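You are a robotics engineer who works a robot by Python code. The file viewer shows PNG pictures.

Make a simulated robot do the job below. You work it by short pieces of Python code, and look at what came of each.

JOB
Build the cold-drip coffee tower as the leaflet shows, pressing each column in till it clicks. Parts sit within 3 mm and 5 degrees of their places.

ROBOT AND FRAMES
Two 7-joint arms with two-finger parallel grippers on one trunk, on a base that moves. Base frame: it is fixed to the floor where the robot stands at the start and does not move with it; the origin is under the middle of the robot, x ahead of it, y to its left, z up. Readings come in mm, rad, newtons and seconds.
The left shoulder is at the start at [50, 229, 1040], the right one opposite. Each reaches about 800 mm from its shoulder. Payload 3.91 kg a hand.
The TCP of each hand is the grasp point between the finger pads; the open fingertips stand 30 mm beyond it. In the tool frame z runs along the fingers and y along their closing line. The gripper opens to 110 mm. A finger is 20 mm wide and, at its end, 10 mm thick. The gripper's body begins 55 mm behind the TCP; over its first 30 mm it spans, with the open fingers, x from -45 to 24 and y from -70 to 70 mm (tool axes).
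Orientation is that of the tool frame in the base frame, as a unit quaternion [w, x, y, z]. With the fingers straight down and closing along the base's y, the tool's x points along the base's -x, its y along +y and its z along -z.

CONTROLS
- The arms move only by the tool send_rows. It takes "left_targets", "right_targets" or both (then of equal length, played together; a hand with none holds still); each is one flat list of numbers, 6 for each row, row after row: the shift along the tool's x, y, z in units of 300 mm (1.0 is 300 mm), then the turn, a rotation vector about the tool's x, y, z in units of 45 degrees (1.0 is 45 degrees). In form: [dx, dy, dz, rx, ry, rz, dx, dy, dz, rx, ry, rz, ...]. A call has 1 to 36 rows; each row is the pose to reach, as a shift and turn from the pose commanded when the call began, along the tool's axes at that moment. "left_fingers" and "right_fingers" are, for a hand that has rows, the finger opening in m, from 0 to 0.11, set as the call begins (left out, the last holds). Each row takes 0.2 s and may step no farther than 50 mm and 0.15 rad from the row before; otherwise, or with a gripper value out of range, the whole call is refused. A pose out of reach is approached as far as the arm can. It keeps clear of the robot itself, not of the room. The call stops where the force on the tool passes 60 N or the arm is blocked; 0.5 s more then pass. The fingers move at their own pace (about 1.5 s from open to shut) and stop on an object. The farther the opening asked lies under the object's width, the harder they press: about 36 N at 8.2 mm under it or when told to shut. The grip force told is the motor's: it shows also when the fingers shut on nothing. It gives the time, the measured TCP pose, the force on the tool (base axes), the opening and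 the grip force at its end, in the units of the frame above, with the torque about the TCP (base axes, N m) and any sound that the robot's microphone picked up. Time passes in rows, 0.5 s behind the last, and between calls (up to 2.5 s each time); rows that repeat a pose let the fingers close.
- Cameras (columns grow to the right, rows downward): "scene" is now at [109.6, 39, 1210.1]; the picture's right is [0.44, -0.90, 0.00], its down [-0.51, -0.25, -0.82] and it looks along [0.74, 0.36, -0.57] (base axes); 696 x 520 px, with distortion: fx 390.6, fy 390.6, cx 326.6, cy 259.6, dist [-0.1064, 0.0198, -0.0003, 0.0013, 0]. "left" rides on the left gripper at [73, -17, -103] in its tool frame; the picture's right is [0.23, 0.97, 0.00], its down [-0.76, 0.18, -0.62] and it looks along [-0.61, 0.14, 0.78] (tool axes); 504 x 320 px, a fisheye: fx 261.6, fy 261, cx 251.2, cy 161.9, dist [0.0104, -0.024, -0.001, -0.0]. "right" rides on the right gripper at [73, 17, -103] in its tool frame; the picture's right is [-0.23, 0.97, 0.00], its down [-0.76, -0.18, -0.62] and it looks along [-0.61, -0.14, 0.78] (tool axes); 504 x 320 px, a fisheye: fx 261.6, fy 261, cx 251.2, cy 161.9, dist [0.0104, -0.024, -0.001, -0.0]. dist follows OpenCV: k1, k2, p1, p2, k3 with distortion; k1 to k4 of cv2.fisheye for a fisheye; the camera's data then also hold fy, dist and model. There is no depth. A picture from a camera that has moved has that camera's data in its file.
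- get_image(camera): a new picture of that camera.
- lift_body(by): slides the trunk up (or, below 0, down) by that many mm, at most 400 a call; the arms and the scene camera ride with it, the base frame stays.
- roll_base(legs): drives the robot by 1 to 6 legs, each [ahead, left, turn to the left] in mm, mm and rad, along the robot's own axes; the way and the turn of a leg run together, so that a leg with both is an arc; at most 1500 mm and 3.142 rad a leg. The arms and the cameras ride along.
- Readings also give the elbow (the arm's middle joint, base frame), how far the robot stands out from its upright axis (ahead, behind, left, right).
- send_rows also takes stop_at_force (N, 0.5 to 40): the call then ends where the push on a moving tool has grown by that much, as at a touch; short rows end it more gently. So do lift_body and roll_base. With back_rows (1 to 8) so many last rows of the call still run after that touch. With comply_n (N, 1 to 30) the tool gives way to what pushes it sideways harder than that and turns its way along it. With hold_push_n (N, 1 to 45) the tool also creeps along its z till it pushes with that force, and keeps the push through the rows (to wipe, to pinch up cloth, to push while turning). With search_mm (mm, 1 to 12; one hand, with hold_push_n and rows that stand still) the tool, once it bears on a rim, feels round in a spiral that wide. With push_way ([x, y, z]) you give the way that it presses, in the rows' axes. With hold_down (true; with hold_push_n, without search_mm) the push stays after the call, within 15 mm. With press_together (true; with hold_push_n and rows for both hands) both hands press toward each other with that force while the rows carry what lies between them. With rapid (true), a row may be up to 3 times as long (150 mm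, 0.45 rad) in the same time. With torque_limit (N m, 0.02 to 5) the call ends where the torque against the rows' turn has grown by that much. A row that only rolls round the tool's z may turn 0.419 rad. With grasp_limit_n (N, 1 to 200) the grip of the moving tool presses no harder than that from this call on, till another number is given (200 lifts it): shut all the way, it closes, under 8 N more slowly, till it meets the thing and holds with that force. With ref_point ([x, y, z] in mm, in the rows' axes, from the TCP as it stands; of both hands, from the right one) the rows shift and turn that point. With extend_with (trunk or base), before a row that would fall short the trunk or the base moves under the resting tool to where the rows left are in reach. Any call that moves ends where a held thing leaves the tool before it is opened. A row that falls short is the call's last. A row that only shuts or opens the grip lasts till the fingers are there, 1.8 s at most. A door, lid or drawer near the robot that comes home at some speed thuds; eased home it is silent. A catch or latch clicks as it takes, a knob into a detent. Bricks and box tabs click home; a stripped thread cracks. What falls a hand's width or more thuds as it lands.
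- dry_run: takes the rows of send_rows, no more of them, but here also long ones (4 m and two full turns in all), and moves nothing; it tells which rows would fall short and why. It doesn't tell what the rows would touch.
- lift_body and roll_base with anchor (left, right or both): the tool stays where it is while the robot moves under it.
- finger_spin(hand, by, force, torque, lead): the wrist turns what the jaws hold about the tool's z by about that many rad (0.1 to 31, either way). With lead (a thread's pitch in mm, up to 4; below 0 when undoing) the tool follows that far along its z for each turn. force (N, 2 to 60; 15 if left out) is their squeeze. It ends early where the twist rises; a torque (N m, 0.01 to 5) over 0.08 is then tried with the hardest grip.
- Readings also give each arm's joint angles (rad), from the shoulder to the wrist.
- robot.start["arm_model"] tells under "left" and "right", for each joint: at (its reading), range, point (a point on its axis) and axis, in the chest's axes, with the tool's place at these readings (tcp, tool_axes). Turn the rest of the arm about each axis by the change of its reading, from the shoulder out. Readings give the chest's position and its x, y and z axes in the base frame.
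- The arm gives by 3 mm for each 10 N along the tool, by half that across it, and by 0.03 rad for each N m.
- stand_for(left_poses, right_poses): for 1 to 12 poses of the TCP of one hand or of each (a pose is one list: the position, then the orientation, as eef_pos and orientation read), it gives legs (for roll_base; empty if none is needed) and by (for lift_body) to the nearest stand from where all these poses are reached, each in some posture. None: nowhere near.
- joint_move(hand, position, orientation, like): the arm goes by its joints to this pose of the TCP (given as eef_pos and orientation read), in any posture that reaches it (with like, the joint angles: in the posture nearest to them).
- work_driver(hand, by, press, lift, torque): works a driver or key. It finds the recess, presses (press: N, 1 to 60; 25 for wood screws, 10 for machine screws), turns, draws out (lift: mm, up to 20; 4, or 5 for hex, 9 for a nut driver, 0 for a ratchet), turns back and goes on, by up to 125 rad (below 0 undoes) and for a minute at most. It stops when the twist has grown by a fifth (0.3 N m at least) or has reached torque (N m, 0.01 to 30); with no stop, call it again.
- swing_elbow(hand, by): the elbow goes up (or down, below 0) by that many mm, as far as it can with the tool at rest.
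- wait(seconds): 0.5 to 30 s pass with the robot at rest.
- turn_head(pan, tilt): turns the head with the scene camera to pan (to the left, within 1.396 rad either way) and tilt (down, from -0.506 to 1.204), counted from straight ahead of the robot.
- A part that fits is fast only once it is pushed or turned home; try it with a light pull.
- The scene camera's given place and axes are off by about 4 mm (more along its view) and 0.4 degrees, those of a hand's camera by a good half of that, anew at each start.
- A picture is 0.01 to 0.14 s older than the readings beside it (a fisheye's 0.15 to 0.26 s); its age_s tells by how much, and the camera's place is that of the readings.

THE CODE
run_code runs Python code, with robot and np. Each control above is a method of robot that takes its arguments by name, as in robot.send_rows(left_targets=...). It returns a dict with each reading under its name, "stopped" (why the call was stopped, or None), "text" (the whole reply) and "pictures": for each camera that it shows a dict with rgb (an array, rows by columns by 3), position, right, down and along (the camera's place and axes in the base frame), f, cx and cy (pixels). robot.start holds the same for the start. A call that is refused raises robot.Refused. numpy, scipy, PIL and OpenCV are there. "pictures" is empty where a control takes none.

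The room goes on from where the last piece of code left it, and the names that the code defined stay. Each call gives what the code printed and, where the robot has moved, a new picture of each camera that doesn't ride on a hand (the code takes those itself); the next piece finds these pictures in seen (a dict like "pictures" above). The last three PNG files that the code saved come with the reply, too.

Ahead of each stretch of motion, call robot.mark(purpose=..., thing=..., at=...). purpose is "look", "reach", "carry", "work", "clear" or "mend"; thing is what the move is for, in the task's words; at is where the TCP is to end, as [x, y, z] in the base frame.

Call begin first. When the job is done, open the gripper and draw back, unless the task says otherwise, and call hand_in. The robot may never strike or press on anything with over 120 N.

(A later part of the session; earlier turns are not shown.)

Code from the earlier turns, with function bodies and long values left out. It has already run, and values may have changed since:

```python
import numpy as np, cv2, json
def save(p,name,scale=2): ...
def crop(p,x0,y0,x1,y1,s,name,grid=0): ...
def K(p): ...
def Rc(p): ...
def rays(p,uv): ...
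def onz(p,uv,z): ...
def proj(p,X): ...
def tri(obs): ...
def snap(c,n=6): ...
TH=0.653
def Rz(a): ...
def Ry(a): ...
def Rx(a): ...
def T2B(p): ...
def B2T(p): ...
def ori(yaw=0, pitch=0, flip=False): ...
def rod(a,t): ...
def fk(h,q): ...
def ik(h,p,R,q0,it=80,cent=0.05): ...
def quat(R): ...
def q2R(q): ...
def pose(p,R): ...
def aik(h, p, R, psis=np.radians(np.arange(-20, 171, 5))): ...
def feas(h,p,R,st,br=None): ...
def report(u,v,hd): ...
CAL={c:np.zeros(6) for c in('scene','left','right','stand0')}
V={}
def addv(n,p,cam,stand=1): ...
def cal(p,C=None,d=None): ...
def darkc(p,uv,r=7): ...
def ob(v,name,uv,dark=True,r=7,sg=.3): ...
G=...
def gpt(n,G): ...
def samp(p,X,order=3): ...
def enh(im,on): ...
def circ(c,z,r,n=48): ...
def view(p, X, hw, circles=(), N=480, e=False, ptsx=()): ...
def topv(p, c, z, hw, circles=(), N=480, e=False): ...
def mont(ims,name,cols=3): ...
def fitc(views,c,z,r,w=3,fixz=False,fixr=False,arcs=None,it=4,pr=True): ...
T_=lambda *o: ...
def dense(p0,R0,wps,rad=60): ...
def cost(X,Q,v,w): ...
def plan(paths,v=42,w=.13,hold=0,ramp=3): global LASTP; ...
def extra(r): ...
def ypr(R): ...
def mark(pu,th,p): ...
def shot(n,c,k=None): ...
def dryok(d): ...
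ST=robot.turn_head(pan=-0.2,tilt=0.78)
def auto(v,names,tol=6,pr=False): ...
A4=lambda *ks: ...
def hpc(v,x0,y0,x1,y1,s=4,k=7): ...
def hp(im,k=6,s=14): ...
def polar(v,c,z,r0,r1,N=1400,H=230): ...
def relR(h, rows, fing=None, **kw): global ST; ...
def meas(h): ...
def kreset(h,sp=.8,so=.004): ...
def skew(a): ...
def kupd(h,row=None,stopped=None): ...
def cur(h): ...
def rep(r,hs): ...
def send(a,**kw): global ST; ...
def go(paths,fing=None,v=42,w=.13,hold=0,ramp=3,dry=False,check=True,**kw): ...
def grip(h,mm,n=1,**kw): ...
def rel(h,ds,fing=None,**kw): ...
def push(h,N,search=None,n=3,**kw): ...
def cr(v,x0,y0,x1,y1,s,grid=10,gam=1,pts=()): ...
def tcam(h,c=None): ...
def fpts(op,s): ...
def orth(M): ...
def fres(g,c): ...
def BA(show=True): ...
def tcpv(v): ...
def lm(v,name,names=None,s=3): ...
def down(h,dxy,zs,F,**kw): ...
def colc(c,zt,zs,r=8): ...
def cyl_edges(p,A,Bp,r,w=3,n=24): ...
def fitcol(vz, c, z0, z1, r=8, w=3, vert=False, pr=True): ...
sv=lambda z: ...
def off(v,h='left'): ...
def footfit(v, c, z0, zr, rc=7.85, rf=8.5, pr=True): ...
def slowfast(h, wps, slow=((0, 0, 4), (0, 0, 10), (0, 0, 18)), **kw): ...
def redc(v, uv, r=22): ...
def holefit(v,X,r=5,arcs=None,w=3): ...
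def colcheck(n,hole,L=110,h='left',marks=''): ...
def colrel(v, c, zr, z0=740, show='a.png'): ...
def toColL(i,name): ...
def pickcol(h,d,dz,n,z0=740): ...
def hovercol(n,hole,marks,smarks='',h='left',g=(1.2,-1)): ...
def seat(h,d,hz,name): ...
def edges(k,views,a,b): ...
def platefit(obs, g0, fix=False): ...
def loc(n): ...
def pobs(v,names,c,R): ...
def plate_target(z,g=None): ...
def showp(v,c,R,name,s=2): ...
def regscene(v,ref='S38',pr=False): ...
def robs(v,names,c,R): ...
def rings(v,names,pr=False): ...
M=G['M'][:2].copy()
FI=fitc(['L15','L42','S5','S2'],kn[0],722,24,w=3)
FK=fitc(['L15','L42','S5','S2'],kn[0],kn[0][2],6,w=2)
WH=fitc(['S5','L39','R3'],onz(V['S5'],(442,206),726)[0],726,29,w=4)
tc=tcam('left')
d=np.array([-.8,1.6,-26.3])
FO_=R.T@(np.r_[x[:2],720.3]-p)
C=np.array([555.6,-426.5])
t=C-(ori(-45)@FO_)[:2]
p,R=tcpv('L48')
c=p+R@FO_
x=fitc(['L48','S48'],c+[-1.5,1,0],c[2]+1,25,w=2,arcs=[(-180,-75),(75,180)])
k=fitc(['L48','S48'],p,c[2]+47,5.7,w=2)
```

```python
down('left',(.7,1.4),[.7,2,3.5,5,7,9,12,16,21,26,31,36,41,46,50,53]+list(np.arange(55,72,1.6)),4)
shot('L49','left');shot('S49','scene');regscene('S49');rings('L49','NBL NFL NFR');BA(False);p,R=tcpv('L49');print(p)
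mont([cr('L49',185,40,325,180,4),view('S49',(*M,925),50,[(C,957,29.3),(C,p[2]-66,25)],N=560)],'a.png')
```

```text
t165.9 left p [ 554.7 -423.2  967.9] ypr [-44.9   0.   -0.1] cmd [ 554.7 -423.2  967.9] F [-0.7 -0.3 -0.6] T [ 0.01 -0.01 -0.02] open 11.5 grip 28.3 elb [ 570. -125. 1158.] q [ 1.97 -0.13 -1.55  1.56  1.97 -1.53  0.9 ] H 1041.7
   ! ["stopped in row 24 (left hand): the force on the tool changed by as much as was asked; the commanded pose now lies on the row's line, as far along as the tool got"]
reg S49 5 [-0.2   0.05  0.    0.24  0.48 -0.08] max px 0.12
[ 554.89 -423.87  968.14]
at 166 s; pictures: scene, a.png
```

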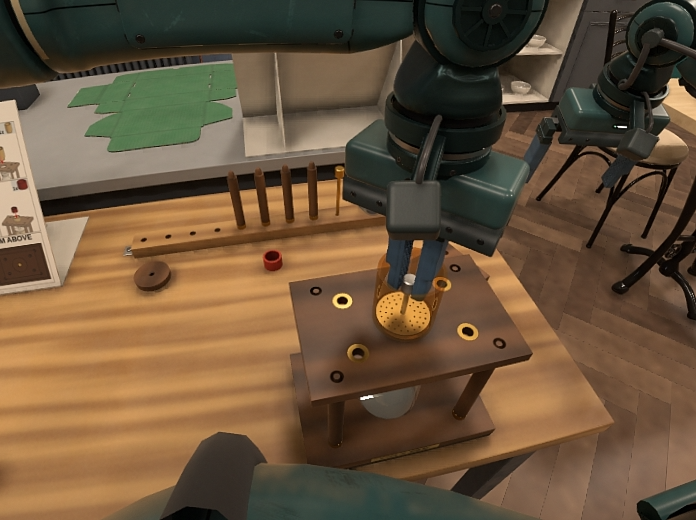

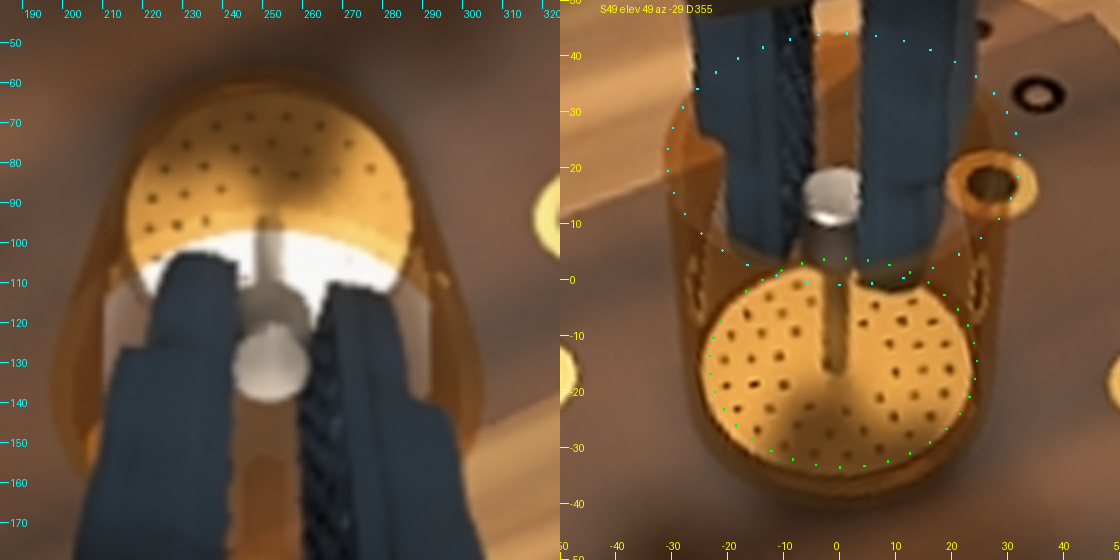

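```python
cp=B2T(ST['chest position']);hd=np.degrees(np.arctan2(ST['chest axes'][0][1],ST['chest axes'][0][0])-TH);print(cp,hd)
def F_(n,h,p,y,pi,H=None,br=None):print(n,h,y,pi,H,feas(h,p,ori(y,pi),(cp[0],cp[1],hd,H or cp[2]),(0 if h=='left' else 1) if br is None else br))
for H in(1042,1120):
    F_('white','right',(902,-651,760),-10,15,H);F_('white','right',(900,-651,760),-10,20,H)
    for y in(-60,-20,20,60):F_('white>','right',(552,-432,1000),y,15,H)
    for v in(-266,-398):
        for y in(-40,0,40):F_('col','right',(911,v,816),y,25,H)
        F_('col','left',(911,v,816),-40,30,H)
    for n in A4('N'):
        for y in(-40,0,40,70):F_(n,'right',(*gpt(n,G)[:2],985),y,25,H)
```

```text
[ 241.86 -293.79 1041.7 ] 0.5020465922011772
white right -10 15 1042 mg 0.25 psi 100 (35..140) (0, 1) q [ 1.46  0.59 -1.73  0.77 -1.58  1.1  -2.75] E [ 562. -676. 1008.]
white right -10 20 1042 mg 0.37 psi 105 (30..135) (0, 1) q [ 1.5   0.66 -1.84  0.92 -1.59  0.98 -2.63] E [ 552. -694. 1019.]
white> right -60 15 1042 mg 0.28 psi 110 (95..155) (0, 1) q [ 2.22  0.64 -1.68  2.23 -1.12  1.71 -0.55] E [ 505. -689. 1198.]
white> right -20 15 1042 mg 0.18 psi 95 (85..145) (0, 1) q [ 1.96  0.73 -1.37  2.33 -1.28  1.8  -1.16] E [ 520. -712. 1139.]
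white> right 20 15 1042 mg 0.14 psi 80 (75..135) (0, 1) q [ 1.69  0.8  -1.07  2.38 -1.34  1.83 -1.88] E [ 522. -730. 1078.]
white> right 60 15 1042 mg 0.18 psi 70 (65..115) (0, 1) q [ 1.5   0.83 -0.89  2.33 -1.28  1.82 -2.64] E [ 518. -738. 1038.]
col right -40 25 1042 far
col right 0 25 1042 mg 0.24 psi 90 (35..145) (0, 1) q [ 1.48 -0.16 -1.61  0.56 -1.91  1.17 -2.33] E [ 595. -451. 1015.]
col right 40 25 1042 mg 0.10 psi 20 (15..145) (0, 1) q [ 1.19 -0.22 -0.46  0.6  -2.68  1.34  2.9 ] E [ 579. -443.  948.]
col left -40 30 1042 mg 0.57 psi 90 (-20..145) (0, 0) q [ 1.47  0.17 -1.6   0.88  1.52 -0.95  0.  ] E [ 597.  -28. 1011.]
col right -40 25 1042 mg 0.46 psi 90 (-15..145) (0, 1) q [ 1.48  0.06 -1.6   0.72 -2.04  1.41 -1.72] E [ 603. -517. 1015.]
col right 0 25 1042 mg 0.68 psi 90 (30..145) (0, 1) q [ 1.48  0.28 -1.59  1.01 -1.93  1.17 -2.32] E [ 597. -585. 1015.]
col right 40 25 1042 mg 0.24 psi 20 (10..140) (0, 1) q [ 1.05  0.05 -0.38  0.93 -2.6   1.52  2.77] E [ 572. -527.  903.]
col left -40 30 1042 far
NBL right -40 25 1042 mg 0.36 psi 120 (100..170) (0, 1) q [ 2.25  0.37 -1.77  2.15 -1.3   1.62 -0.77] E [ 528. -615. 1224.]
NBL right 0 25 1042 mg 0.20 psi 95 (85..160) (0, 1) q [ 1.87  0.56 -1.38  2.31 -1.58  1.74 -1.39] E [ 555. -668. 1126.]
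NBL right 40 25 1042 mg 0.17 psi 70 (60..150) (0, 1) q [ 1.44  0.63 -0.95  2.34 -1.64  1.79 -2.21] E [ 554. -690. 1020.]
NBL right 70 25 1042 mg 0.18 psi 60 (50..140) (0, 1) q [ 1.28  0.63 -0.79  2.26 -1.52  1.78 -2.82] E [ 547. -692.  981.]
NBR right -40 25 1042 mg 0.17 psi 105 (95..150) (0, 1) q [ 2.15  0.78 -1.69  2.34 -1.42  1.77 -0.94] E [ 493. -724. 1168.]
NBR right 0 25 1042 mg 0.07 psi 75 (75..140) (0, 1) q [ 1.51  0.91 -0.98  2.45 -1.62  1.92 -1.69] E [ 500. -755. 1042.]
NBR right 40 25 1042 mg 0.11 psi 60 (55..135) (0, 1) q [ 1.15  0.95 -0.57  2.4  -1.53  1.83 -2.53] E [ 475. -767.  981.]
NBR right 70 25 1042 mg 0.23 psi 115 (95..140) (1, 1) q [-0.29  2.15  0.56  2.28 -0.85  0.95  2.76] E [ 363. -776. 1208.]
NFR right -40 25 1042 mg 0.00 psi 95 (..) (0, 1) q [ 1.92  0.76 -1.34  2.51 -1.31  1.98 -0.7 ] E [ 517. -721. 1128.]
NFR right 0 25 1042 mg -0.11 psi 70 (..) (0, 1) q [ 1.45  0.84 -0.77  2.62 -1.45  2.07 -1.46] E [ 514. -741. 1029.]
NFR right 40 25 1042 mg -0.07 psi 50 (..) (0, 1) q [ 1.05  0.86 -0.33  2.59 -1.4   2.01 -2.33] E [ 486. -751.  955.]
NFR right 70 25 1042 mg 0.04 psi 45 (45..140) (0, 1) q [ 0.92  0.85 -0.22  2.48 -1.28  1.97 -2.91] E [ 473. -751.  932.]
NFL right -40 25 1042 mg 0.22 psi 115 (100..165) (0, 1) q [ 2.16  0.35 -1.57  2.3  -1.24  1.74 -0.54] E [ 542. -608. 1208.]
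NFL right 0 25 1042 mg 0.05 psi 90 (90..155) (0, 1) q [ 1.77  0.46 -1.19  2.46 -1.49  1.91 -1.16] E [ 574. -640. 1106.]
NFL right 40 25 1042 mg -0.00 psi 65 (..) (0, 1) q [ 1.38  0.52 -0.82  2.51 -1.57  1.95 -1.98] E [ 569. -661. 1003.]
NFL right 70 25 1042 mg 0.07 psi 55 (50..120) (0, 1) q [ 1.22  0.55 -0.67  2.45 -1.47  1.89 -2.6 ] E [ 554. -672.  964.]
white right -10 15 1120 mg 0.14 psi 100 (50..145) (0, 1) q [ 1.3   0.47 -1.69  0.53 -1.56  0.98 -2.86] E [ 569. -643. 1040.]
white right -10 20 1120 mg 0.30 psi 105 (35..140) (0, 1) q [ 1.33  0.56 -1.79  0.74 -1.6   0.86 -2.71] E [ 558. -669. 1050.]
white> right -60 15 1120 mg 0.18 psi 95 (90..165) (0, 1) q [ 1.79  0.64 -1.53  2.34 -1.42  1.82 -0.4 ] E [ 550. -689. 1177.]
white> right -20 15 1120 mg 0.07 psi 85 (80..155) (0, 1) q [ 1.6   0.72 -1.31  2.45 -1.58  1.86 -1.09] E [ 542. -709. 1131.]
white> right 20 15 1120 mg 0.02 psi 70 (..) (0, 1) q [ 1.28  0.77 -0.97  2.49 -1.66  1.91 -1.88] E [ 524. -723. 1062.]
white> right 60 15 1120 mg 0.07 psi 60 (60..130) (0, 1) q [ 1.06  0.77 -0.74  2.44 -1.59  1.91 -2.68] E [ 506. -726. 1020.]
col right -40 25 1120 far
col right 0 25 1120 mg 0.12 psi 85 (35..140) (0, 1) q [ 1.33 -0.28 -1.58  0.29 -1.97  1.02 -2.44] E [ 577. -414. 1051.]
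col right 40 25 1120 mg 0.16 psi 25 (10..140) (0, 1) q [ 1.17 -0.24 -0.56  0.38 -2.59  1.11  2.85] E [ 575. -436. 1020.]
col left -40 30 1120 mg 0.51 psi 85 (-20..140) (0, 0) q [ 1.31  0.11 -1.55  0.74  1.44 -0.86 -0.08] E [ 590.  -47. 1041.]
col right -40 25 1120 mg 0.38 psi 85 (-20..140) (0, 1) q [ 1.33 -0.02 -1.55  0.56 -2.15  1.28 -1.74] E [ 595. -495. 1047.]
col right 0 25 1120 mg 0.63 psi 85 (30..140) (0, 1) q [ 1.31  0.23 -1.54  0.9  -2.06  1.07 -2.35] E [ 591. -571. 1043.]
col right 40 25 1120 mg 0.26 psi 25 (10..140) (0, 1) q [ 0.98  0.07 -0.47  0.82 -2.54  1.32  2.74] E [ 561. -531.  962.]
col left -40 30 1120 far
NBL right -40 25 1120 mg 0.29 psi 110 (95..170) (0, 1) q [ 1.96  0.36 -1.77  2.22 -1.56  1.66 -0.62] E [ 571. -610. 1229.]
NBL right 0 25 1120 mg 0.12 psi 85 (75..170) (0, 1) q [ 1.54  0.55 -1.39  2.39 -1.89  1.81 -1.36] E [ 570. -664. 1116.]
NBL right 40 25 1120 mg 0.09 psi 60 (55..150) (0, 1) q [ 1.07  0.6  -0.9   2.42 -1.96  1.84 -2.31] E [ 533. -683. 1003.]
NBL right 70 25 1120 mg 0.13 psi 90 (45..120) (0, 1) q [ 1.66  0.87 -1.52  2.34 -1.56  1.2  -2.87] E [ 509. -745. 1140.]
NBR right -40 25 1120 mg 0.09 psi 95 (90..150) (0, 1) q [ 1.77  0.79 -1.61  2.42 -1.72  1.83 -0.85] E [ 524. -726. 1164.]
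NBR right 0 25 1120 mg -0.03 psi 65 (..) (0, 1) q [ 1.03  0.86 -0.82  2.54 -1.99  1.99 -1.77] E [ 487. -745. 1022.]
NBR right 40 25 1120 mg 0.02 psi 50 (..) (0, 1) q [ 0.67  0.82 -0.36  2.49 -1.86  1.91 -2.67] E [ 445. -743.  962.]
NBR right 70 25 1120 mg 0.15 psi 120 (105..140) (1, 1) q [-0.45  2.17  0.44  2.36 -1.08  0.72  2.82] E [ 391. -773. 1276.]
NFR right -40 25 1120 mg -0.10 psi 85 (..) (0, 1) q [ 1.54  0.74 -1.34  2.61 -1.66  2.06 -0.64] E [ 538. -715. 1117.]
NFR right 0 25 1120 mg -0.22 psi 60 (..) (0, 1) q [ 0.95  0.78 -0.72  2.74 -1.9   2.16 -1.6 ] E [ 491. -730. 1000.]
NFR right 40 25 1120 mg -0.18 psi 40 (..) (0, 1) q [ 0.54  0.69 -0.17  2.69 -1.81  2.12 -2.56] E [ 436. -716.  923.]
NFR right 70 25 1120 mg -0.06 psi 105 (..) (1, 1) q [-0.41  1.9   0.52  2.57 -1.28  0.93  3.03] E [ 356. -812. 1214.]
NFL right -40 25 1120 mg 0.14 psi 100 (95..170) (0, 1) q [ 1.8   0.31 -1.58  2.38 -1.54  1.86 -0.39] E [ 588. -594. 1188.]
NFL right 0 25 1120 mg -0.04 psi 80 (..) (0, 1) q [ 1.46  0.43 -1.3   2.56 -1.85  1.99 -1.14] E [ 583. -633. 1092.]
NFL right 40 25 1120 mg -0.10 psi 50 (..) (0, 1) q [ 0.93  0.45 -0.8   2.61 -1.99  2.09 -2.16] E [ 532. -641.  959.]
NFL right 70 25 1120 mg -0.03 psi 45 (..) (0, 1) q [ 0.82  0.5  -0.63  2.54 -1.81  1.97 -2.77] E [ 509. -659.  942.]
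at 166 s; pictures: none, as the robot has not moved
```

```python
shot('R50','right');kreset('right')
OS=ori(-30,25);OW=ori(-30,15);fw=lambda y:np.array([np.cos(np.radians(y)),np.sin(np.radians(y)),0])
SC=[np.array([911.3-.2*i,-265.8-44*i]) for i in range(4)]
tw=np.r_[WH[:2],761]-6.7*fw(-30)
p,R=cur('left');mark('clear','steel filter',(*p[:2],1010));grip('left',19)
rel('left',[(0,-.5,4),(0,-1,12),(0,-1,24),(0,-1,40)])
mark('reach','white disperser disc',tw)
p,R=cur('left')
go(dict(left=[((600,-400,1020),R,40),((*SC[0],960),OS,40),((*SC[0],898),OS)],right=[((*tw[:2],860),OW,50),((*tw[:2],790),OW)]),fing=dict(left=30,right=34),v=36)
shot('L51','left');shot('R51','right');shot('S51','scene');regscene('S51')
p,R=tcpv('R51');x=fitc(['R51'],WH,728,29.6,w=5,fixz=True,arcs=[(-100,100)]);print(p,ypr(R))
mont([view('R51',(*WH[:2],730),42,[(x,728,x[3]),(x,742,7),(x,728,7)]),view('S51',(*M,930),50,[(C,957,29.3),(C,902,25)])],'a.png');lm('R51','b.png',A4('t')+['scr3'],2);lm('L51','c.png',A4('t')+['scr3'],2)
```

```text
t166.5 left p [ 554.6 -423.1  967.8] ypr [-44.9   0.   -0.1] cmd [ 554.7 -423.2  967.9] F [-0.6 -0.4  0.2] T [0.02 0.01 0.01] open 18.8 grip 0.1 elb [ 570. -125. 1158.] q [ 1.97 -0.13 -1.55  1.56  1.97 -1.53  0.9 ] H 1041.7
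t167.7 left p [ 554.8 -426.5 1008. ] ypr [-45.    0.   -0.1] cmd [ 554.7 -425.2 1007.9] F [-0.8 -0.3  0.3] T [ 0.05 -0.02 -0.02] open 18.8 grip 0.0 elb [ 561. -127. 1175.] q [ 2.02 -0.14 -1.49  1.5   2.01 -1.62  0.87] H 1041.7
t171.3 left p [ 912.3 -265.1  899.6] ypr [-30.1  25.   -0.1] cmd [ 911.6 -265.6  898.6] F [0.  0.2 0.4] T [0.01 0.01 0.01] open 29.8 grip 0.1 elb [ 596.  -49. 1067.] q [ 1.66  0.1  -1.66  0.79  1.62 -1.14  0.17] H 1042.0
t171.3 right p [ 905.1 -650.1  788.9] ypr [-29.9  15.   -0.1] cmd [ 904.5 -649.6  789.4] F [-0.3 -0.5 -0.5] T [ 0.01 -0.05  0.  ] open 33.8 grip 0.1 elb [ 563. -662.  987.] q [ 1.35  0.55 -1.29  0.75 -2.    1.35 -2.4 ] H 1042.0
reg S51 6 [ 0.16  0.1   0.08  0.38 -0.01  0.02] max px 0.22
circle ['R51'] [ 908.17 -649.79  728.     28.91] n 38 med 0.13
[ 903.9  -648.18  787.19] [-29.85  14.99  -0.05]
at 171 s; pictures: scene, a.png, b.png, c.png
```

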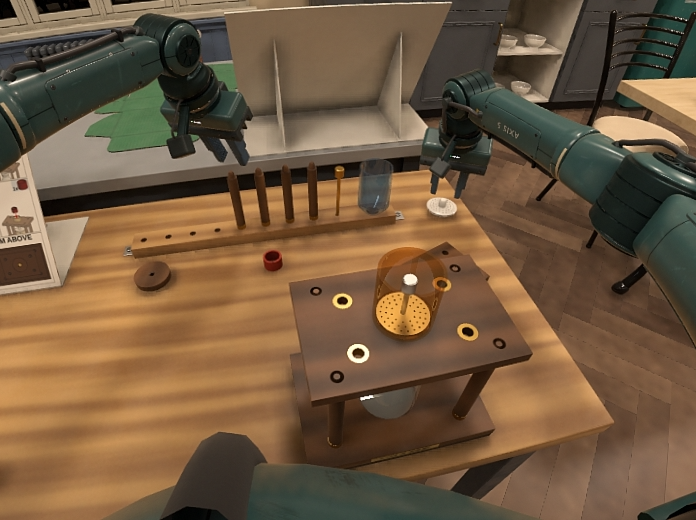

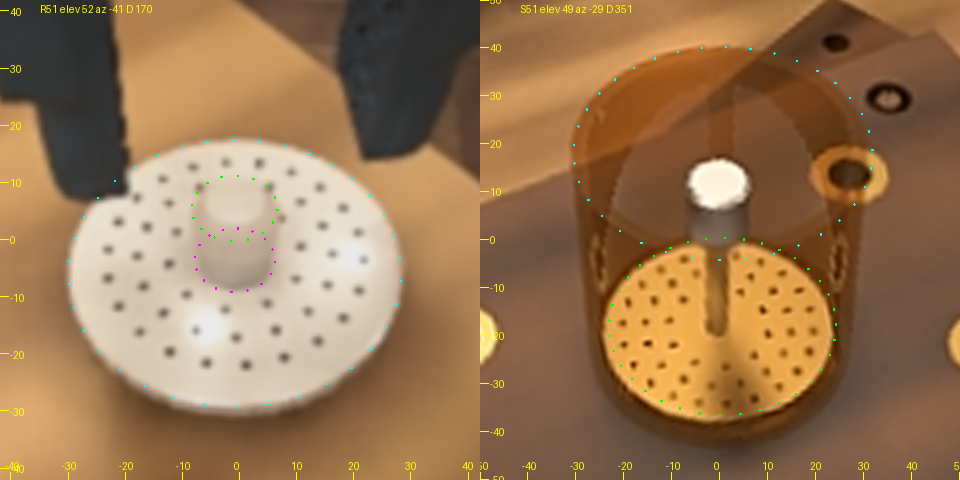

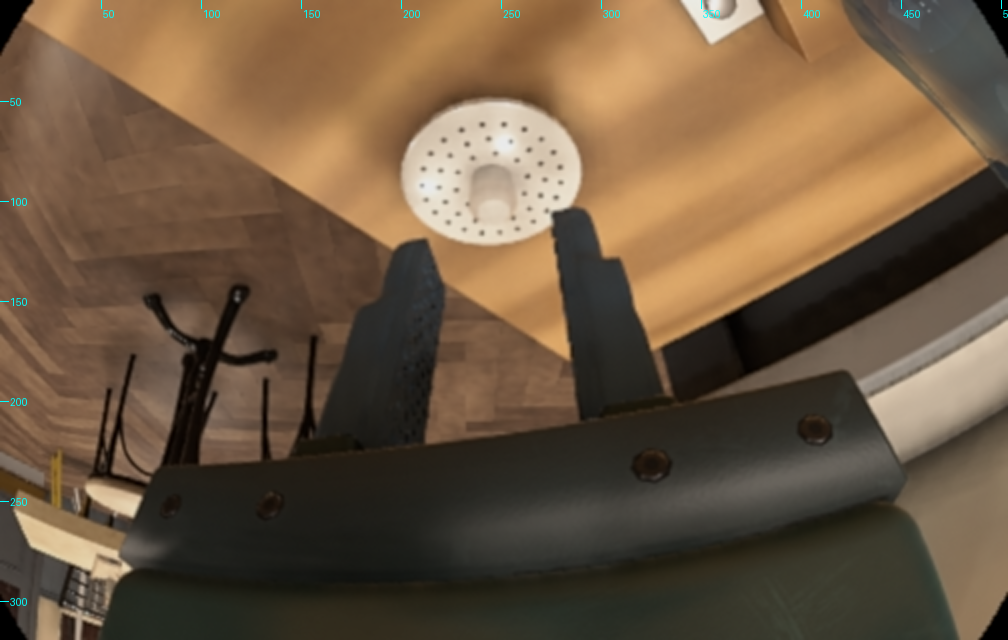

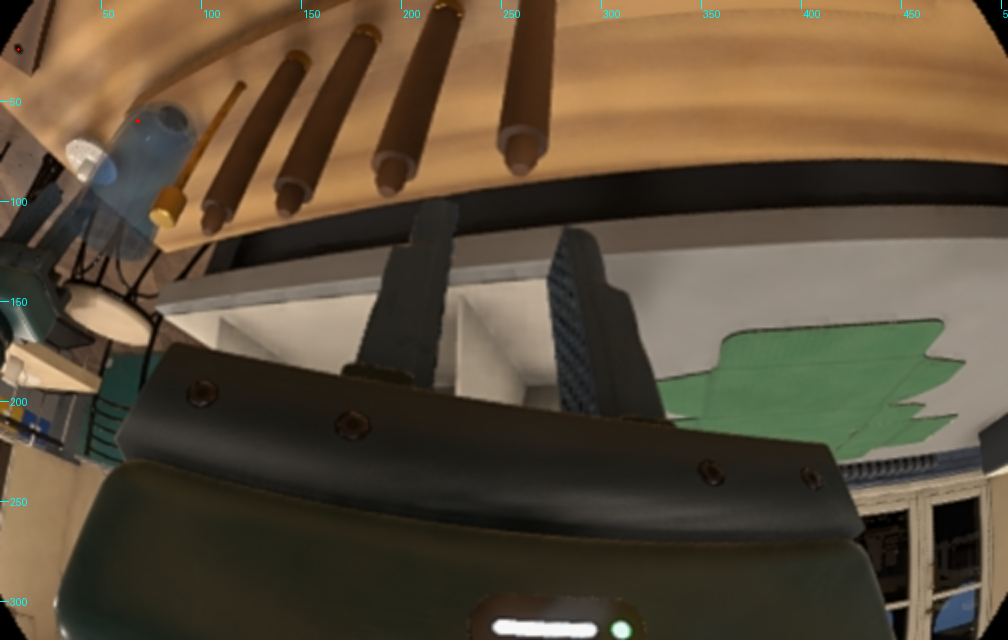

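```python
d=np.array([-.4,.6,-28])
rel('right',[d*k for k in(.15,.35,.55,.72,.85,.93,1)],stop_at_force=4)
shot('R52','right');p,R=tcpv('R52');x=fitc(['R52'],p[:2]+[5.8,-3.3],p[2]-33,29.3,w=4,fixz=True,arcs=[(-180,-105),(105,180),(-15,15)]);print(p,x[:3]-p)
mont([view('R52',(*x[:2],x[2]+5),42,[(x,x[2],x[3]),(x,x[2]+14,7),(x,x[2],7)],N=600)],'a.png')
```

```text
t173.2 right p [ 904.1 -651.5  761.8] ypr [-30.  15.  -0.] cmd [ 904.1 -649.9  761.5] F [ 0.1 -0.6 -0.8] T [ 0.01 -0.01  0.  ] open 33.8 grip 0.0 elb [ 565. -661.  975.] q [ 1.31  0.53 -1.3   0.73 -2.    1.29 -2.4 ] H 1042.0
circle ['R52'] [ 908.68 -650.03  728.08   29.15] n 34 med 0.16
[ 902.14 -648.78  761.08] [  6.54  -1.25 -33.  ]
at 173 s; pictures: scene, a.png
```

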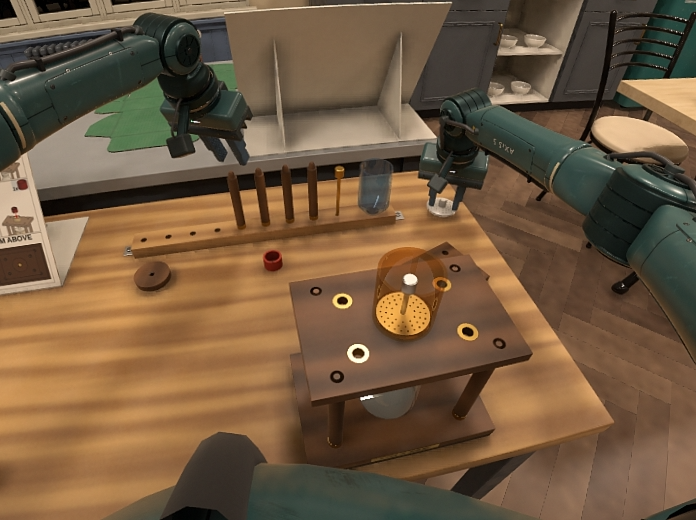

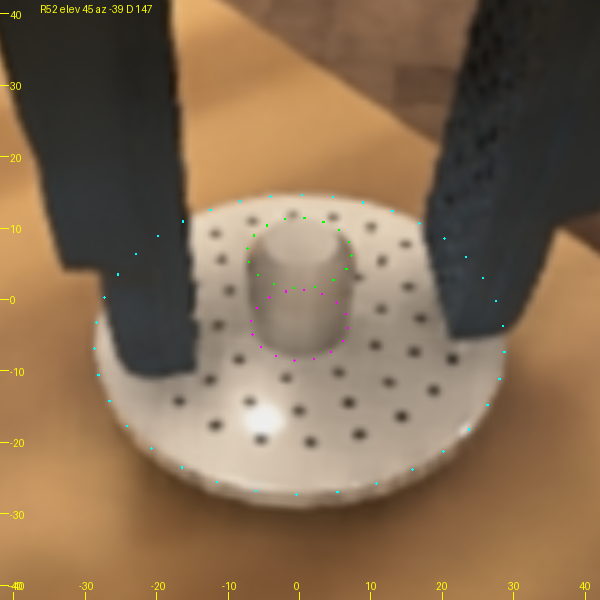

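```python
grip('right',0,grasp_limit_n=20)
shot('R53','right');p,R=tcpv('R53');x=fitc(['R53'],p[:2]+[5.5,-3.2],p[2]-33,29.2,w=2,fixz=True,arcs=[(-180,-105),(105,180),(-8,8)]);WO=R.T@(x[:3]-p);print(WO)
p,R=cur('right')
for y in(-60,-40,-20):
    Rt=ori(y,15);t=np.r_[C,972]-Rt@WO
    go(dict(right=[((*p[:2],900),OW,60),((680,-520,1030),ori((y-30)/2,15),80),((*t[:2],1030),Rt,20),(t-[0,0,14],)]),dry=True)
```

```text
t174.3 right p [ 904.  -651.2  761.8] ypr [-29.9  15.    0.1] cmd [ 904.1 -649.9  761.5] F [0.8 0.  0.5] T [0.03 0.01 0.  ] open 14.0 grip 17.5 elb [ 565. -661.  975.] q [ 1.31  0.53 -1.3   0.73 -2.    1.29 -2.4 ] H 1042.0
circle ['R53'] [ 908.23 -652.13  728.18   29.32] n 31 med 0.14
[ 1.69 -0.05 33.72]
18 rows: every row is in reach
18 rows: every row is in reach
18 rows: every row is in reach
at 174 s; pictures: scene
```

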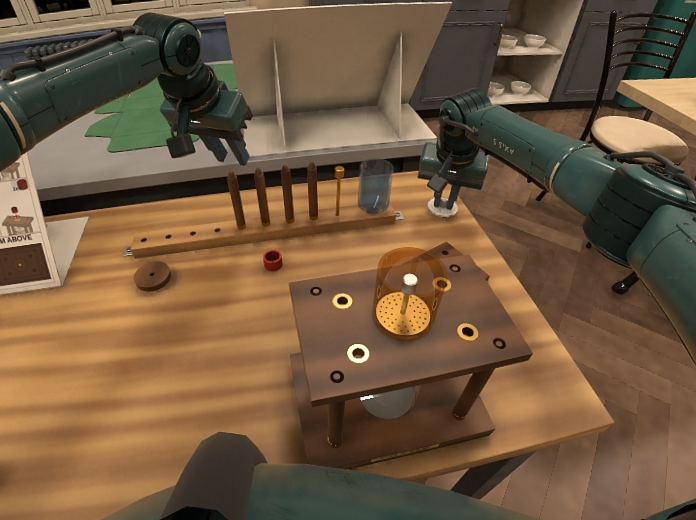

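```python
Rt=ori(-45,15);t=np.r_[C,973]-Rt@WO
mark('carry','white disperser disc',t-[0,0,13])
go(dict(right=[((*p[:2],900),OW,60),((680,-520,1030),ori(-38,15),80),((*t[:2],1030),Rt,20),(t,)]),v=36)
shot('R54','right');shot('S54','scene');regscene('S54');lm('R54','a.png',A4('N','t')+['lidh'],2)
p,R=tcpv('R54');c=p+R@WO
mont([view(v,(*M,965),42,[(C,957,29.3),(c,c[2],29.3)],N=600) for v in('R54','S54')],'b.png')
```

```text
t178.8 right p [ 547.5 -422.4 1005.4] ypr [-44.8  15.   -0.1] cmd [ 549.2 -422.2 1005.5] F [ 0.1 -0.3 -1.2] T [ 0.01  0.03 -0.01] open 13.9 grip 21.0 elb [ 509. -685. 1190.] q [ 2.18  0.64 -1.59  2.26 -1.15  1.72 -0.76] H 1041.6
reg S54 5 [0.15 0.17 0.12 0.3  0.07 0.01] max px 0.14
at 179 s; pictures: scene, a.png, b.png
```

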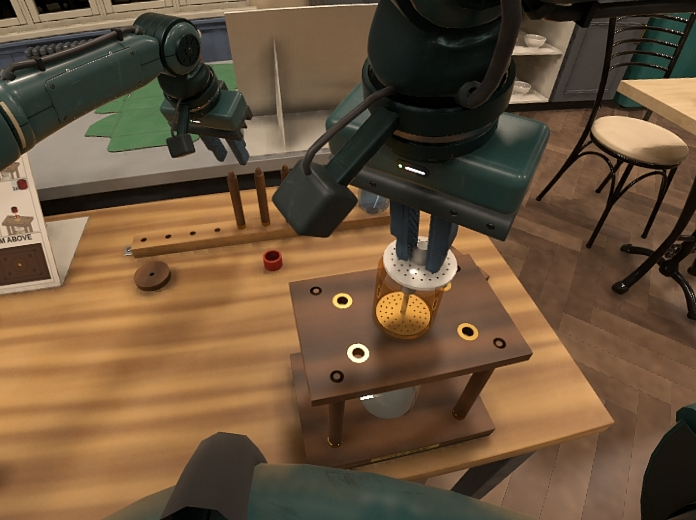

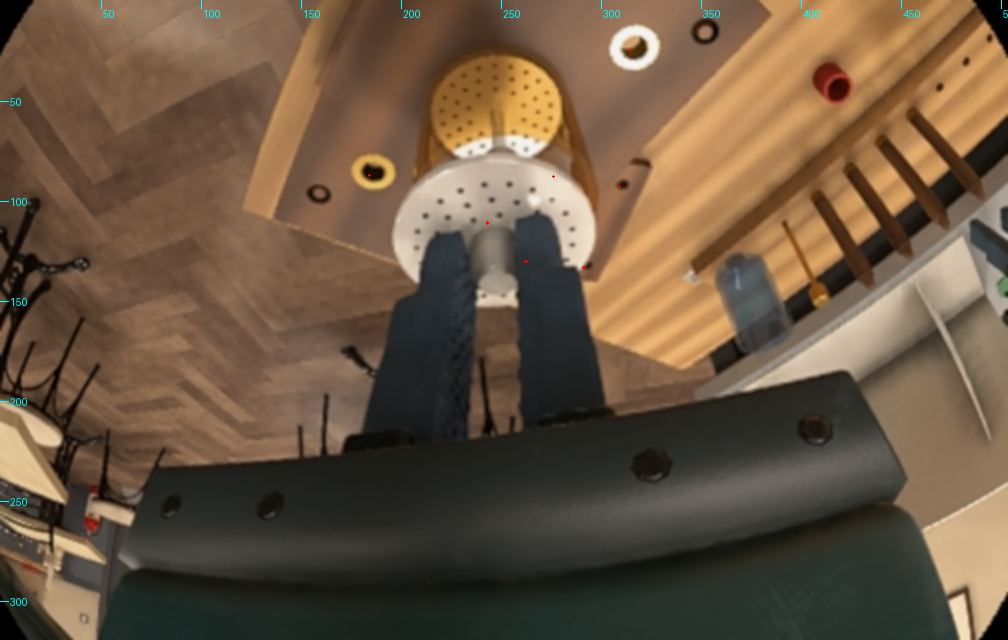

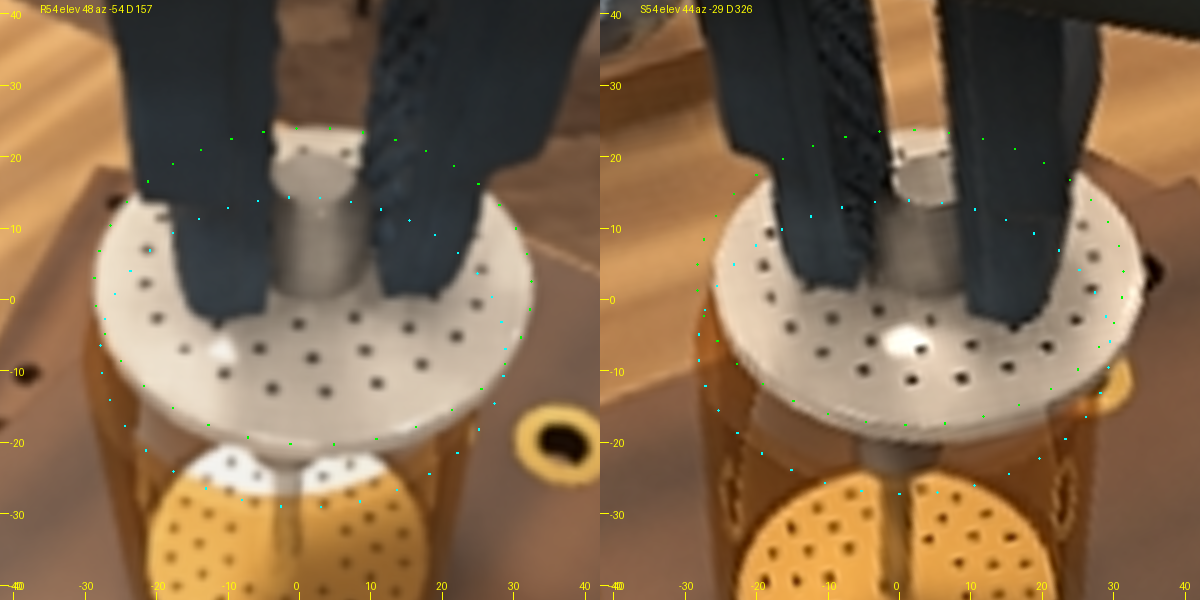

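```python
print(proj(V['R54'],[gpt(n,G) for n in A4('N')]))
rings('R54','NBL NFR',True);auto('R54','tBL');ob('R54','scr3',(345.5,138.5),False);BA(False);regscene('S54');regscene('S51');p,R=tcpv('R54');c=p+R@WO;print(p,ypr(R),c,V['R54']['d'],CAL['right'])
x=fitc(['S54'],c+[-.5,-.5,0],c[2],29.3,w=2,fixz=True,arcs=[(-110,-60),(60,110),(-8,8)])
ch=fitc(['S51'],C,957,29.3,w=1.5,fixz=True,arcs=[(-100,100)])
y=fitcol({'R54':(915,945),'S54':(915,940)},C,900,957,r=29.1,w=2.5,vert=True)
```

```text
[[314.77  24.74]
 [243.34 111.03]
 [184.21  87.28]
 [246.94 -16.75]]
circle ['R54'] [ 585.57 -371.48  896.65    9.6 ] n 72 med 0.14
circle ['R54'] [ 526.75 -475.36  896.65    9.6 ] n 72 med 0.21
reg S54 5 [0.15 0.17 0.12 0.3  0.07 0.01] max px 0.14
reg S51 6 [ 0.16  0.1   0.08  0.38 -0.01  0.02] max px 0.22
[ 548.18 -422.77 1005.65] [-44.88  15.06  -0.22] [ 553.11 -427.93  972.65] [-1.02  0.66  0.15 -1.75 -2.89 -1.19] [ 2.   -3.78  3.06  1.82  0.5  -2.58]
circle ['S54'] [ 552.14 -428.26  972.65   29.41] n 20 med 0.05
circle ['S51'] [ 556.33 -426.    957.     29.09] n 38 med 0.11
col [ 556.98 -426.32  556.98 -426.32   29.19] n 190 med 0.0
at 179 s; pictures: none, as the robot has not moved
```

```python
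down('right',(2.8,1.6),[1,2.5,4]+list(np.arange(5.5,20,1.5)),4)
shot('R55','right');shot('S55','scene');regscene('S55');rings('R55','NBL NFR');BA(False);p,R=tcpv('R55');c=p+R@WO;print(c)
x=fitc(['S55'],c,c[2],29.3,w=2,fixz=True,arcs=[(-110,-60),(60,110),(-8,8)])
mont([view(v,(*M,955),42,[(C,957,29.3),(c,c[2],29.3)],N=500) for v in('R55','S55')],'b.png')
```

```text
t181.4 right p [ 552.9 -419.5  994.7] ypr [-44.8  15.    0. ] cmd [ 552.9 -419.5  994.7] F [-0.9  0.9  0.6] T [ 0.   -0.03 -0.02] open 13.9 grip 21.6 elb [ 515. -687. 1187.] q [ 2.15  0.63 -1.61  2.26 -1.19  1.7  -0.75] H 1041.5
   ! ["stopped in row 11 (right hand): the force on the tool changed by as much as was asked; the commanded pose now lies on the row's line, as far along as the tool got"]
reg S55 5 [-0.    0.07  0.11  0.31  0.19 -0.2 ] max px 0.21
[ 556.33 -425.37  961.64]
circle ['S55'] [ 557.22 -426.16  961.64   29.32] n 22 med 0.1
at 181 s; pictures: scene, b.png
```

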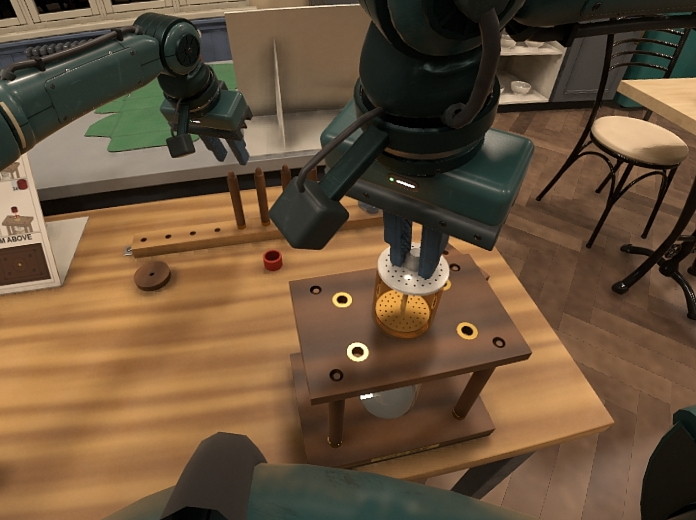

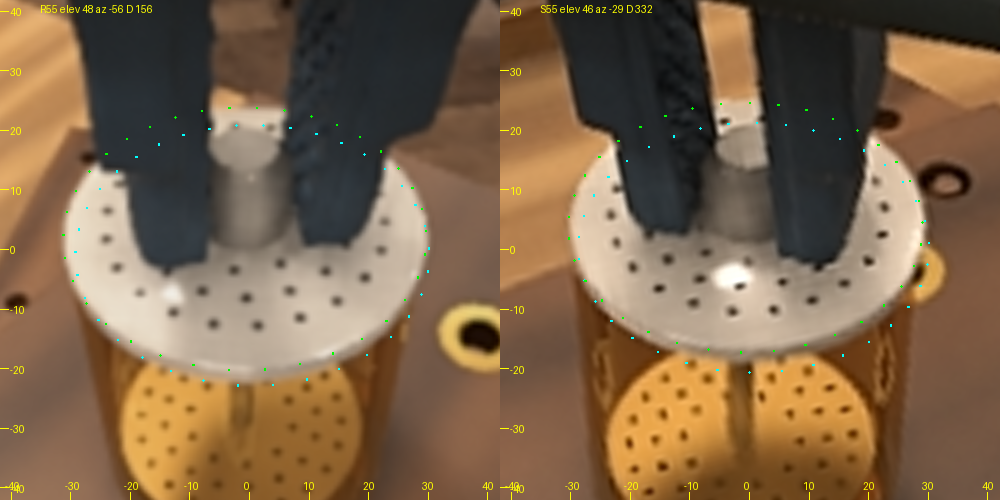

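```python
for i,(y,pi) in enumerate([(-30,25),(-30,27),(-30,32),(-30,38)]):
    F_('col','left',(*SC[i],826),y,pi)
    go(dict(left=[((*SC[i],898),ori(y,pi)),((*SC[i]+[4,-3],824),)]),dry=True)
for n,pi in(('NBR',25),('NFR',27),('NBL',32),('NFL',38)):
    for y in(-30,-50,-70):F_(n,'left',(*gpt(n,G)[:2],990),y,pi)
gt=G['t'];yt=np.degrees(gt[3])-90
for H in(1042,1120,1200):F_('top','right',(*gt[:2],752),yt,0,H);F_('top>','right',(*M,1060),-90,0,H)
go(dict(right=[((553,-420,1040),),((*gt[:2],1000),ori(yt)),((*gt[:2],752),)]),dry=True)
```

```text
col left -30 25 None mg 0.51 psi 90 (-15..145) (0, 0) q [ 1.5   0.1  -1.59  0.81  1.46 -1.07  0.2 ] E [ 599.  -49. 1020.]
5 rows: every row is in reach
col left -30 27 None mg 0.40 psi 90 (-5..145) (0, 0) q [ 1.5  -0.01 -1.6   0.72  1.44 -1.04  0.23] E [ 599.  -84. 1018.]
6 rows: every row is in reach
col left -30 32 None mg 0.31 psi 90 (5..145) (0, 0) q [ 1.48 -0.09 -1.61  0.69  1.38 -0.95  0.31] E [ 596. -109. 1014.]
7 rows: every row is in reach
col left -30 38 None mg 0.22 psi 85 (15..145) (0, 0) q [ 1.44 -0.18 -1.55  0.64  1.22 -0.86  0.38] E [ 589. -136. 1001.]
8 rows: every row is in reach
NBR left -30 25 None mg 0.21 psi 115 (65..170) (0, 0) q [ 2.08 -0.19 -1.58  1.61  1.64 -1.32  1.31] E [ 554. -140. 1187.]
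NBR left -50 25 None mg 0.29 psi 110 (50..170) (0, 0) q [ 2.01 -0.11 -1.55  1.64  1.66 -1.23  0.94] E [ 566. -117. 1173.]
NBR left -70 25 None mg 0.34 psi 110 (40..160) (0, 0) q [ 2.01 -0.06 -1.58  1.63  1.8  -1.12  0.5 ] E [ 569. -102. 1172.]
NFR left -30 27 None mg 0.18 psi 125 (75..170) (0, 0) q [ 2.23 -0.22 -1.59  1.75  1.7  -1.25  1.5 ] E [ 526. -151. 1225.]
NFR left -50 27 None mg 0.26 psi 120 (60..170) (0, 0) q [ 2.16 -0.14 -1.58  1.81  1.69 -1.13  1.14] E [ 543. -125. 1211.]
NFR left -70 27 None mg 0.33 psi 115 (50..165) (0, 0) q [ 2.09 -0.07 -1.57  1.81  1.76 -1.05  0.72] E [ 557. -104. 1195.]
NBL left -30 32 None mg 0.46 psi 100 (70..170) (0, 0) q [ 1.89  0.15 -1.43  2.06  1.38 -1.49  1.42] E [ 583.  -35. 1140.]
NBL left -50 32 None mg 0.44 psi 80 (55..170) (0, 0) q [ 1.6   0.19 -1.21  2.07  1.3  -1.57  0.97] E [ 597.  -21. 1058.]
NBL left -70 32 None mg 0.48 psi 75 (40..155) (0, 0) q [ 1.53  0.25 -1.16  2.03  1.43 -1.47  0.54] E [ 594.   -4. 1038.]
NFL left -30 38 None mg 0.27 psi 95 (80..170) (0, 0) q [ 1.8   0.05 -1.32  2.24  1.25 -1.7   1.64] E [ 591.  -67. 1116.]
NFL left -50 38 None mg 0.23 psi 75 (60..165) (0, 0) q [ 1.5   0.1  -1.14  2.29  1.16 -1.72  1.16] E [ 600.  -48. 1029.]
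NFL left -70 38 None mg 0.25 psi 60 (45..170) (0, 0) q [ 1.29  0.12 -0.98  2.26  1.22 -1.69  0.69] E [591. -41. 968.]
top right -68.41753014171884 0 1042 mg 0.71 psi 100 (40..130) (0, 1) q [ 1.51  0.87 -1.81  1.6  -1.62  1.29 -1.21] E [ 509. -746. 1025.]
top> right -90 0 1042 mg 0.44 psi 115 (85..140) (0, 1) q [ 2.49  0.7  -1.86  2.06 -0.81  1.57 -0.31] E [ 451. -707. 1236.]
top right -68.41753014171884 0 1120 mg 0.80 psi 100 (-20..135) (0, 1) q [ 1.32  0.82 -1.77  1.48 -1.72  1.18 -1.23] E [ 514. -733. 1059.]
top> right -90 0 1120 mg 0.30 psi 95 (75..150) (0, 1) q [ 1.95  0.77 -1.49  2.22 -1.14  1.68 -0.08] E [ 515. -721. 1210.]
top right -68.41753014171884 0 1200 mg 0.90 psi 95 (25..135) (0, 1) q [ 1.07  0.72 -1.62  1.28 -1.85  1.11 -1.3 ] E [ 511. -710. 1081.]
top> right -90 0 1200 mg 0.20 psi 80 (70..145) (0, 1) q [ 1.46  0.75 -1.26  2.31 -1.47  1.8  -0.  ] E [ 535. -718. 1181.]
15 rows: every row is in reach
at 181 s; pictures: scene
```

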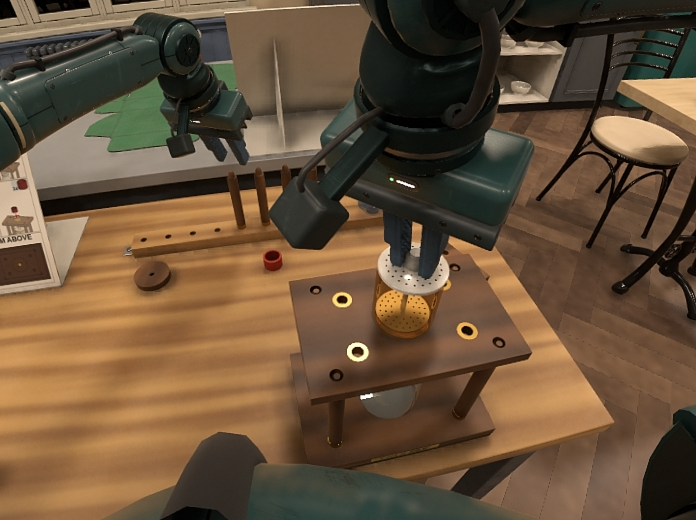

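```python
p,R=cur('right');mark('clear','white disperser disc',(*p[:2],1030));grip('right',28)
OT=ori(yt);mark('reach','top plate',(*gt[:2],753))
go(dict(right=[((*p[:2],1040),R,22),((*gt[:2],1010),OT,50),((*gt[:2],778),)]),fing=dict(right=110),v=36)
shot('R56','right');shot('S56','scene');shot('L56','left');regscene('S56');lm('R56','a.png',A4('t'),2)
c2,R2m=platefit(robs('S56','nBL nFR nFL',G['M'][:3],Rz(G['M'][3])),G['M'],True);print(G['M'])
x=fitc(['S56'],C,961,29.3,w=2,fixz=True,arcs=[(-110,110)])
pl,Rl=tcpv('L56');xx=footfit('L56',SC[0],740,(790,835));tp=onz(V['L56'],(260,84),855.5)[0];print(pl,cur('left')[0],tp)
mont([view('S56',(*M,950),45,[(x,x[2],29.3)],N=600),view('L56',(*SC[0],830),45,[(xx,844.5,7.9),(xx,855.5,2.6)],N=600)],'b.png')
```

```text
t182.0 right p [ 552.8 -419.6  994.7] ypr [-44.8  15.   -0.1] cmd [ 552.9 -419.5  994.7] F [ 0.   0.  -0.4] T [-0.    0.03 -0.01] open 27.7 grip 0.1 elb [ 515. -687. 1187.] q [ 2.15  0.63 -1.61  2.26 -1.19  1.7  -0.75] H 1041.6
t185.9 right p [ 733.5 -563.5  777.3] ypr [-68.3   0.1   0. ] cmd [ 734.3 -564.6  777.6] F [-0.3 -0.6 -0.2] T [-0.05 -0.01 -0.03] open 109.8 grip 0.0 elb [ 508. -745. 1049.] q [ 1.61  0.88 -1.86  1.63 -1.56  1.31 -1.19] H 1043.6
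reg S56 5 [0.08 0.06 0.01 0.24 0.22 0.11] max px 0.19
plate [ 556.09 -425.84  896.34] [-0.    0.    0.23] max px 0.04236653405274638
[ 555.5  -425.56  896.33    0.01]
circle ['S56'] [ 557.21 -426.26  961.     29.54] n 44 med 0.08
foot [ 911.43 -265.47] r 7.9 med 0.08
[ 912.72 -266.08  899.86] [ 911.65 -265.6   898.62] [ 911.28 -265.2   855.5 ]
at 186 s; pictures: scene, a.png, b.png
```

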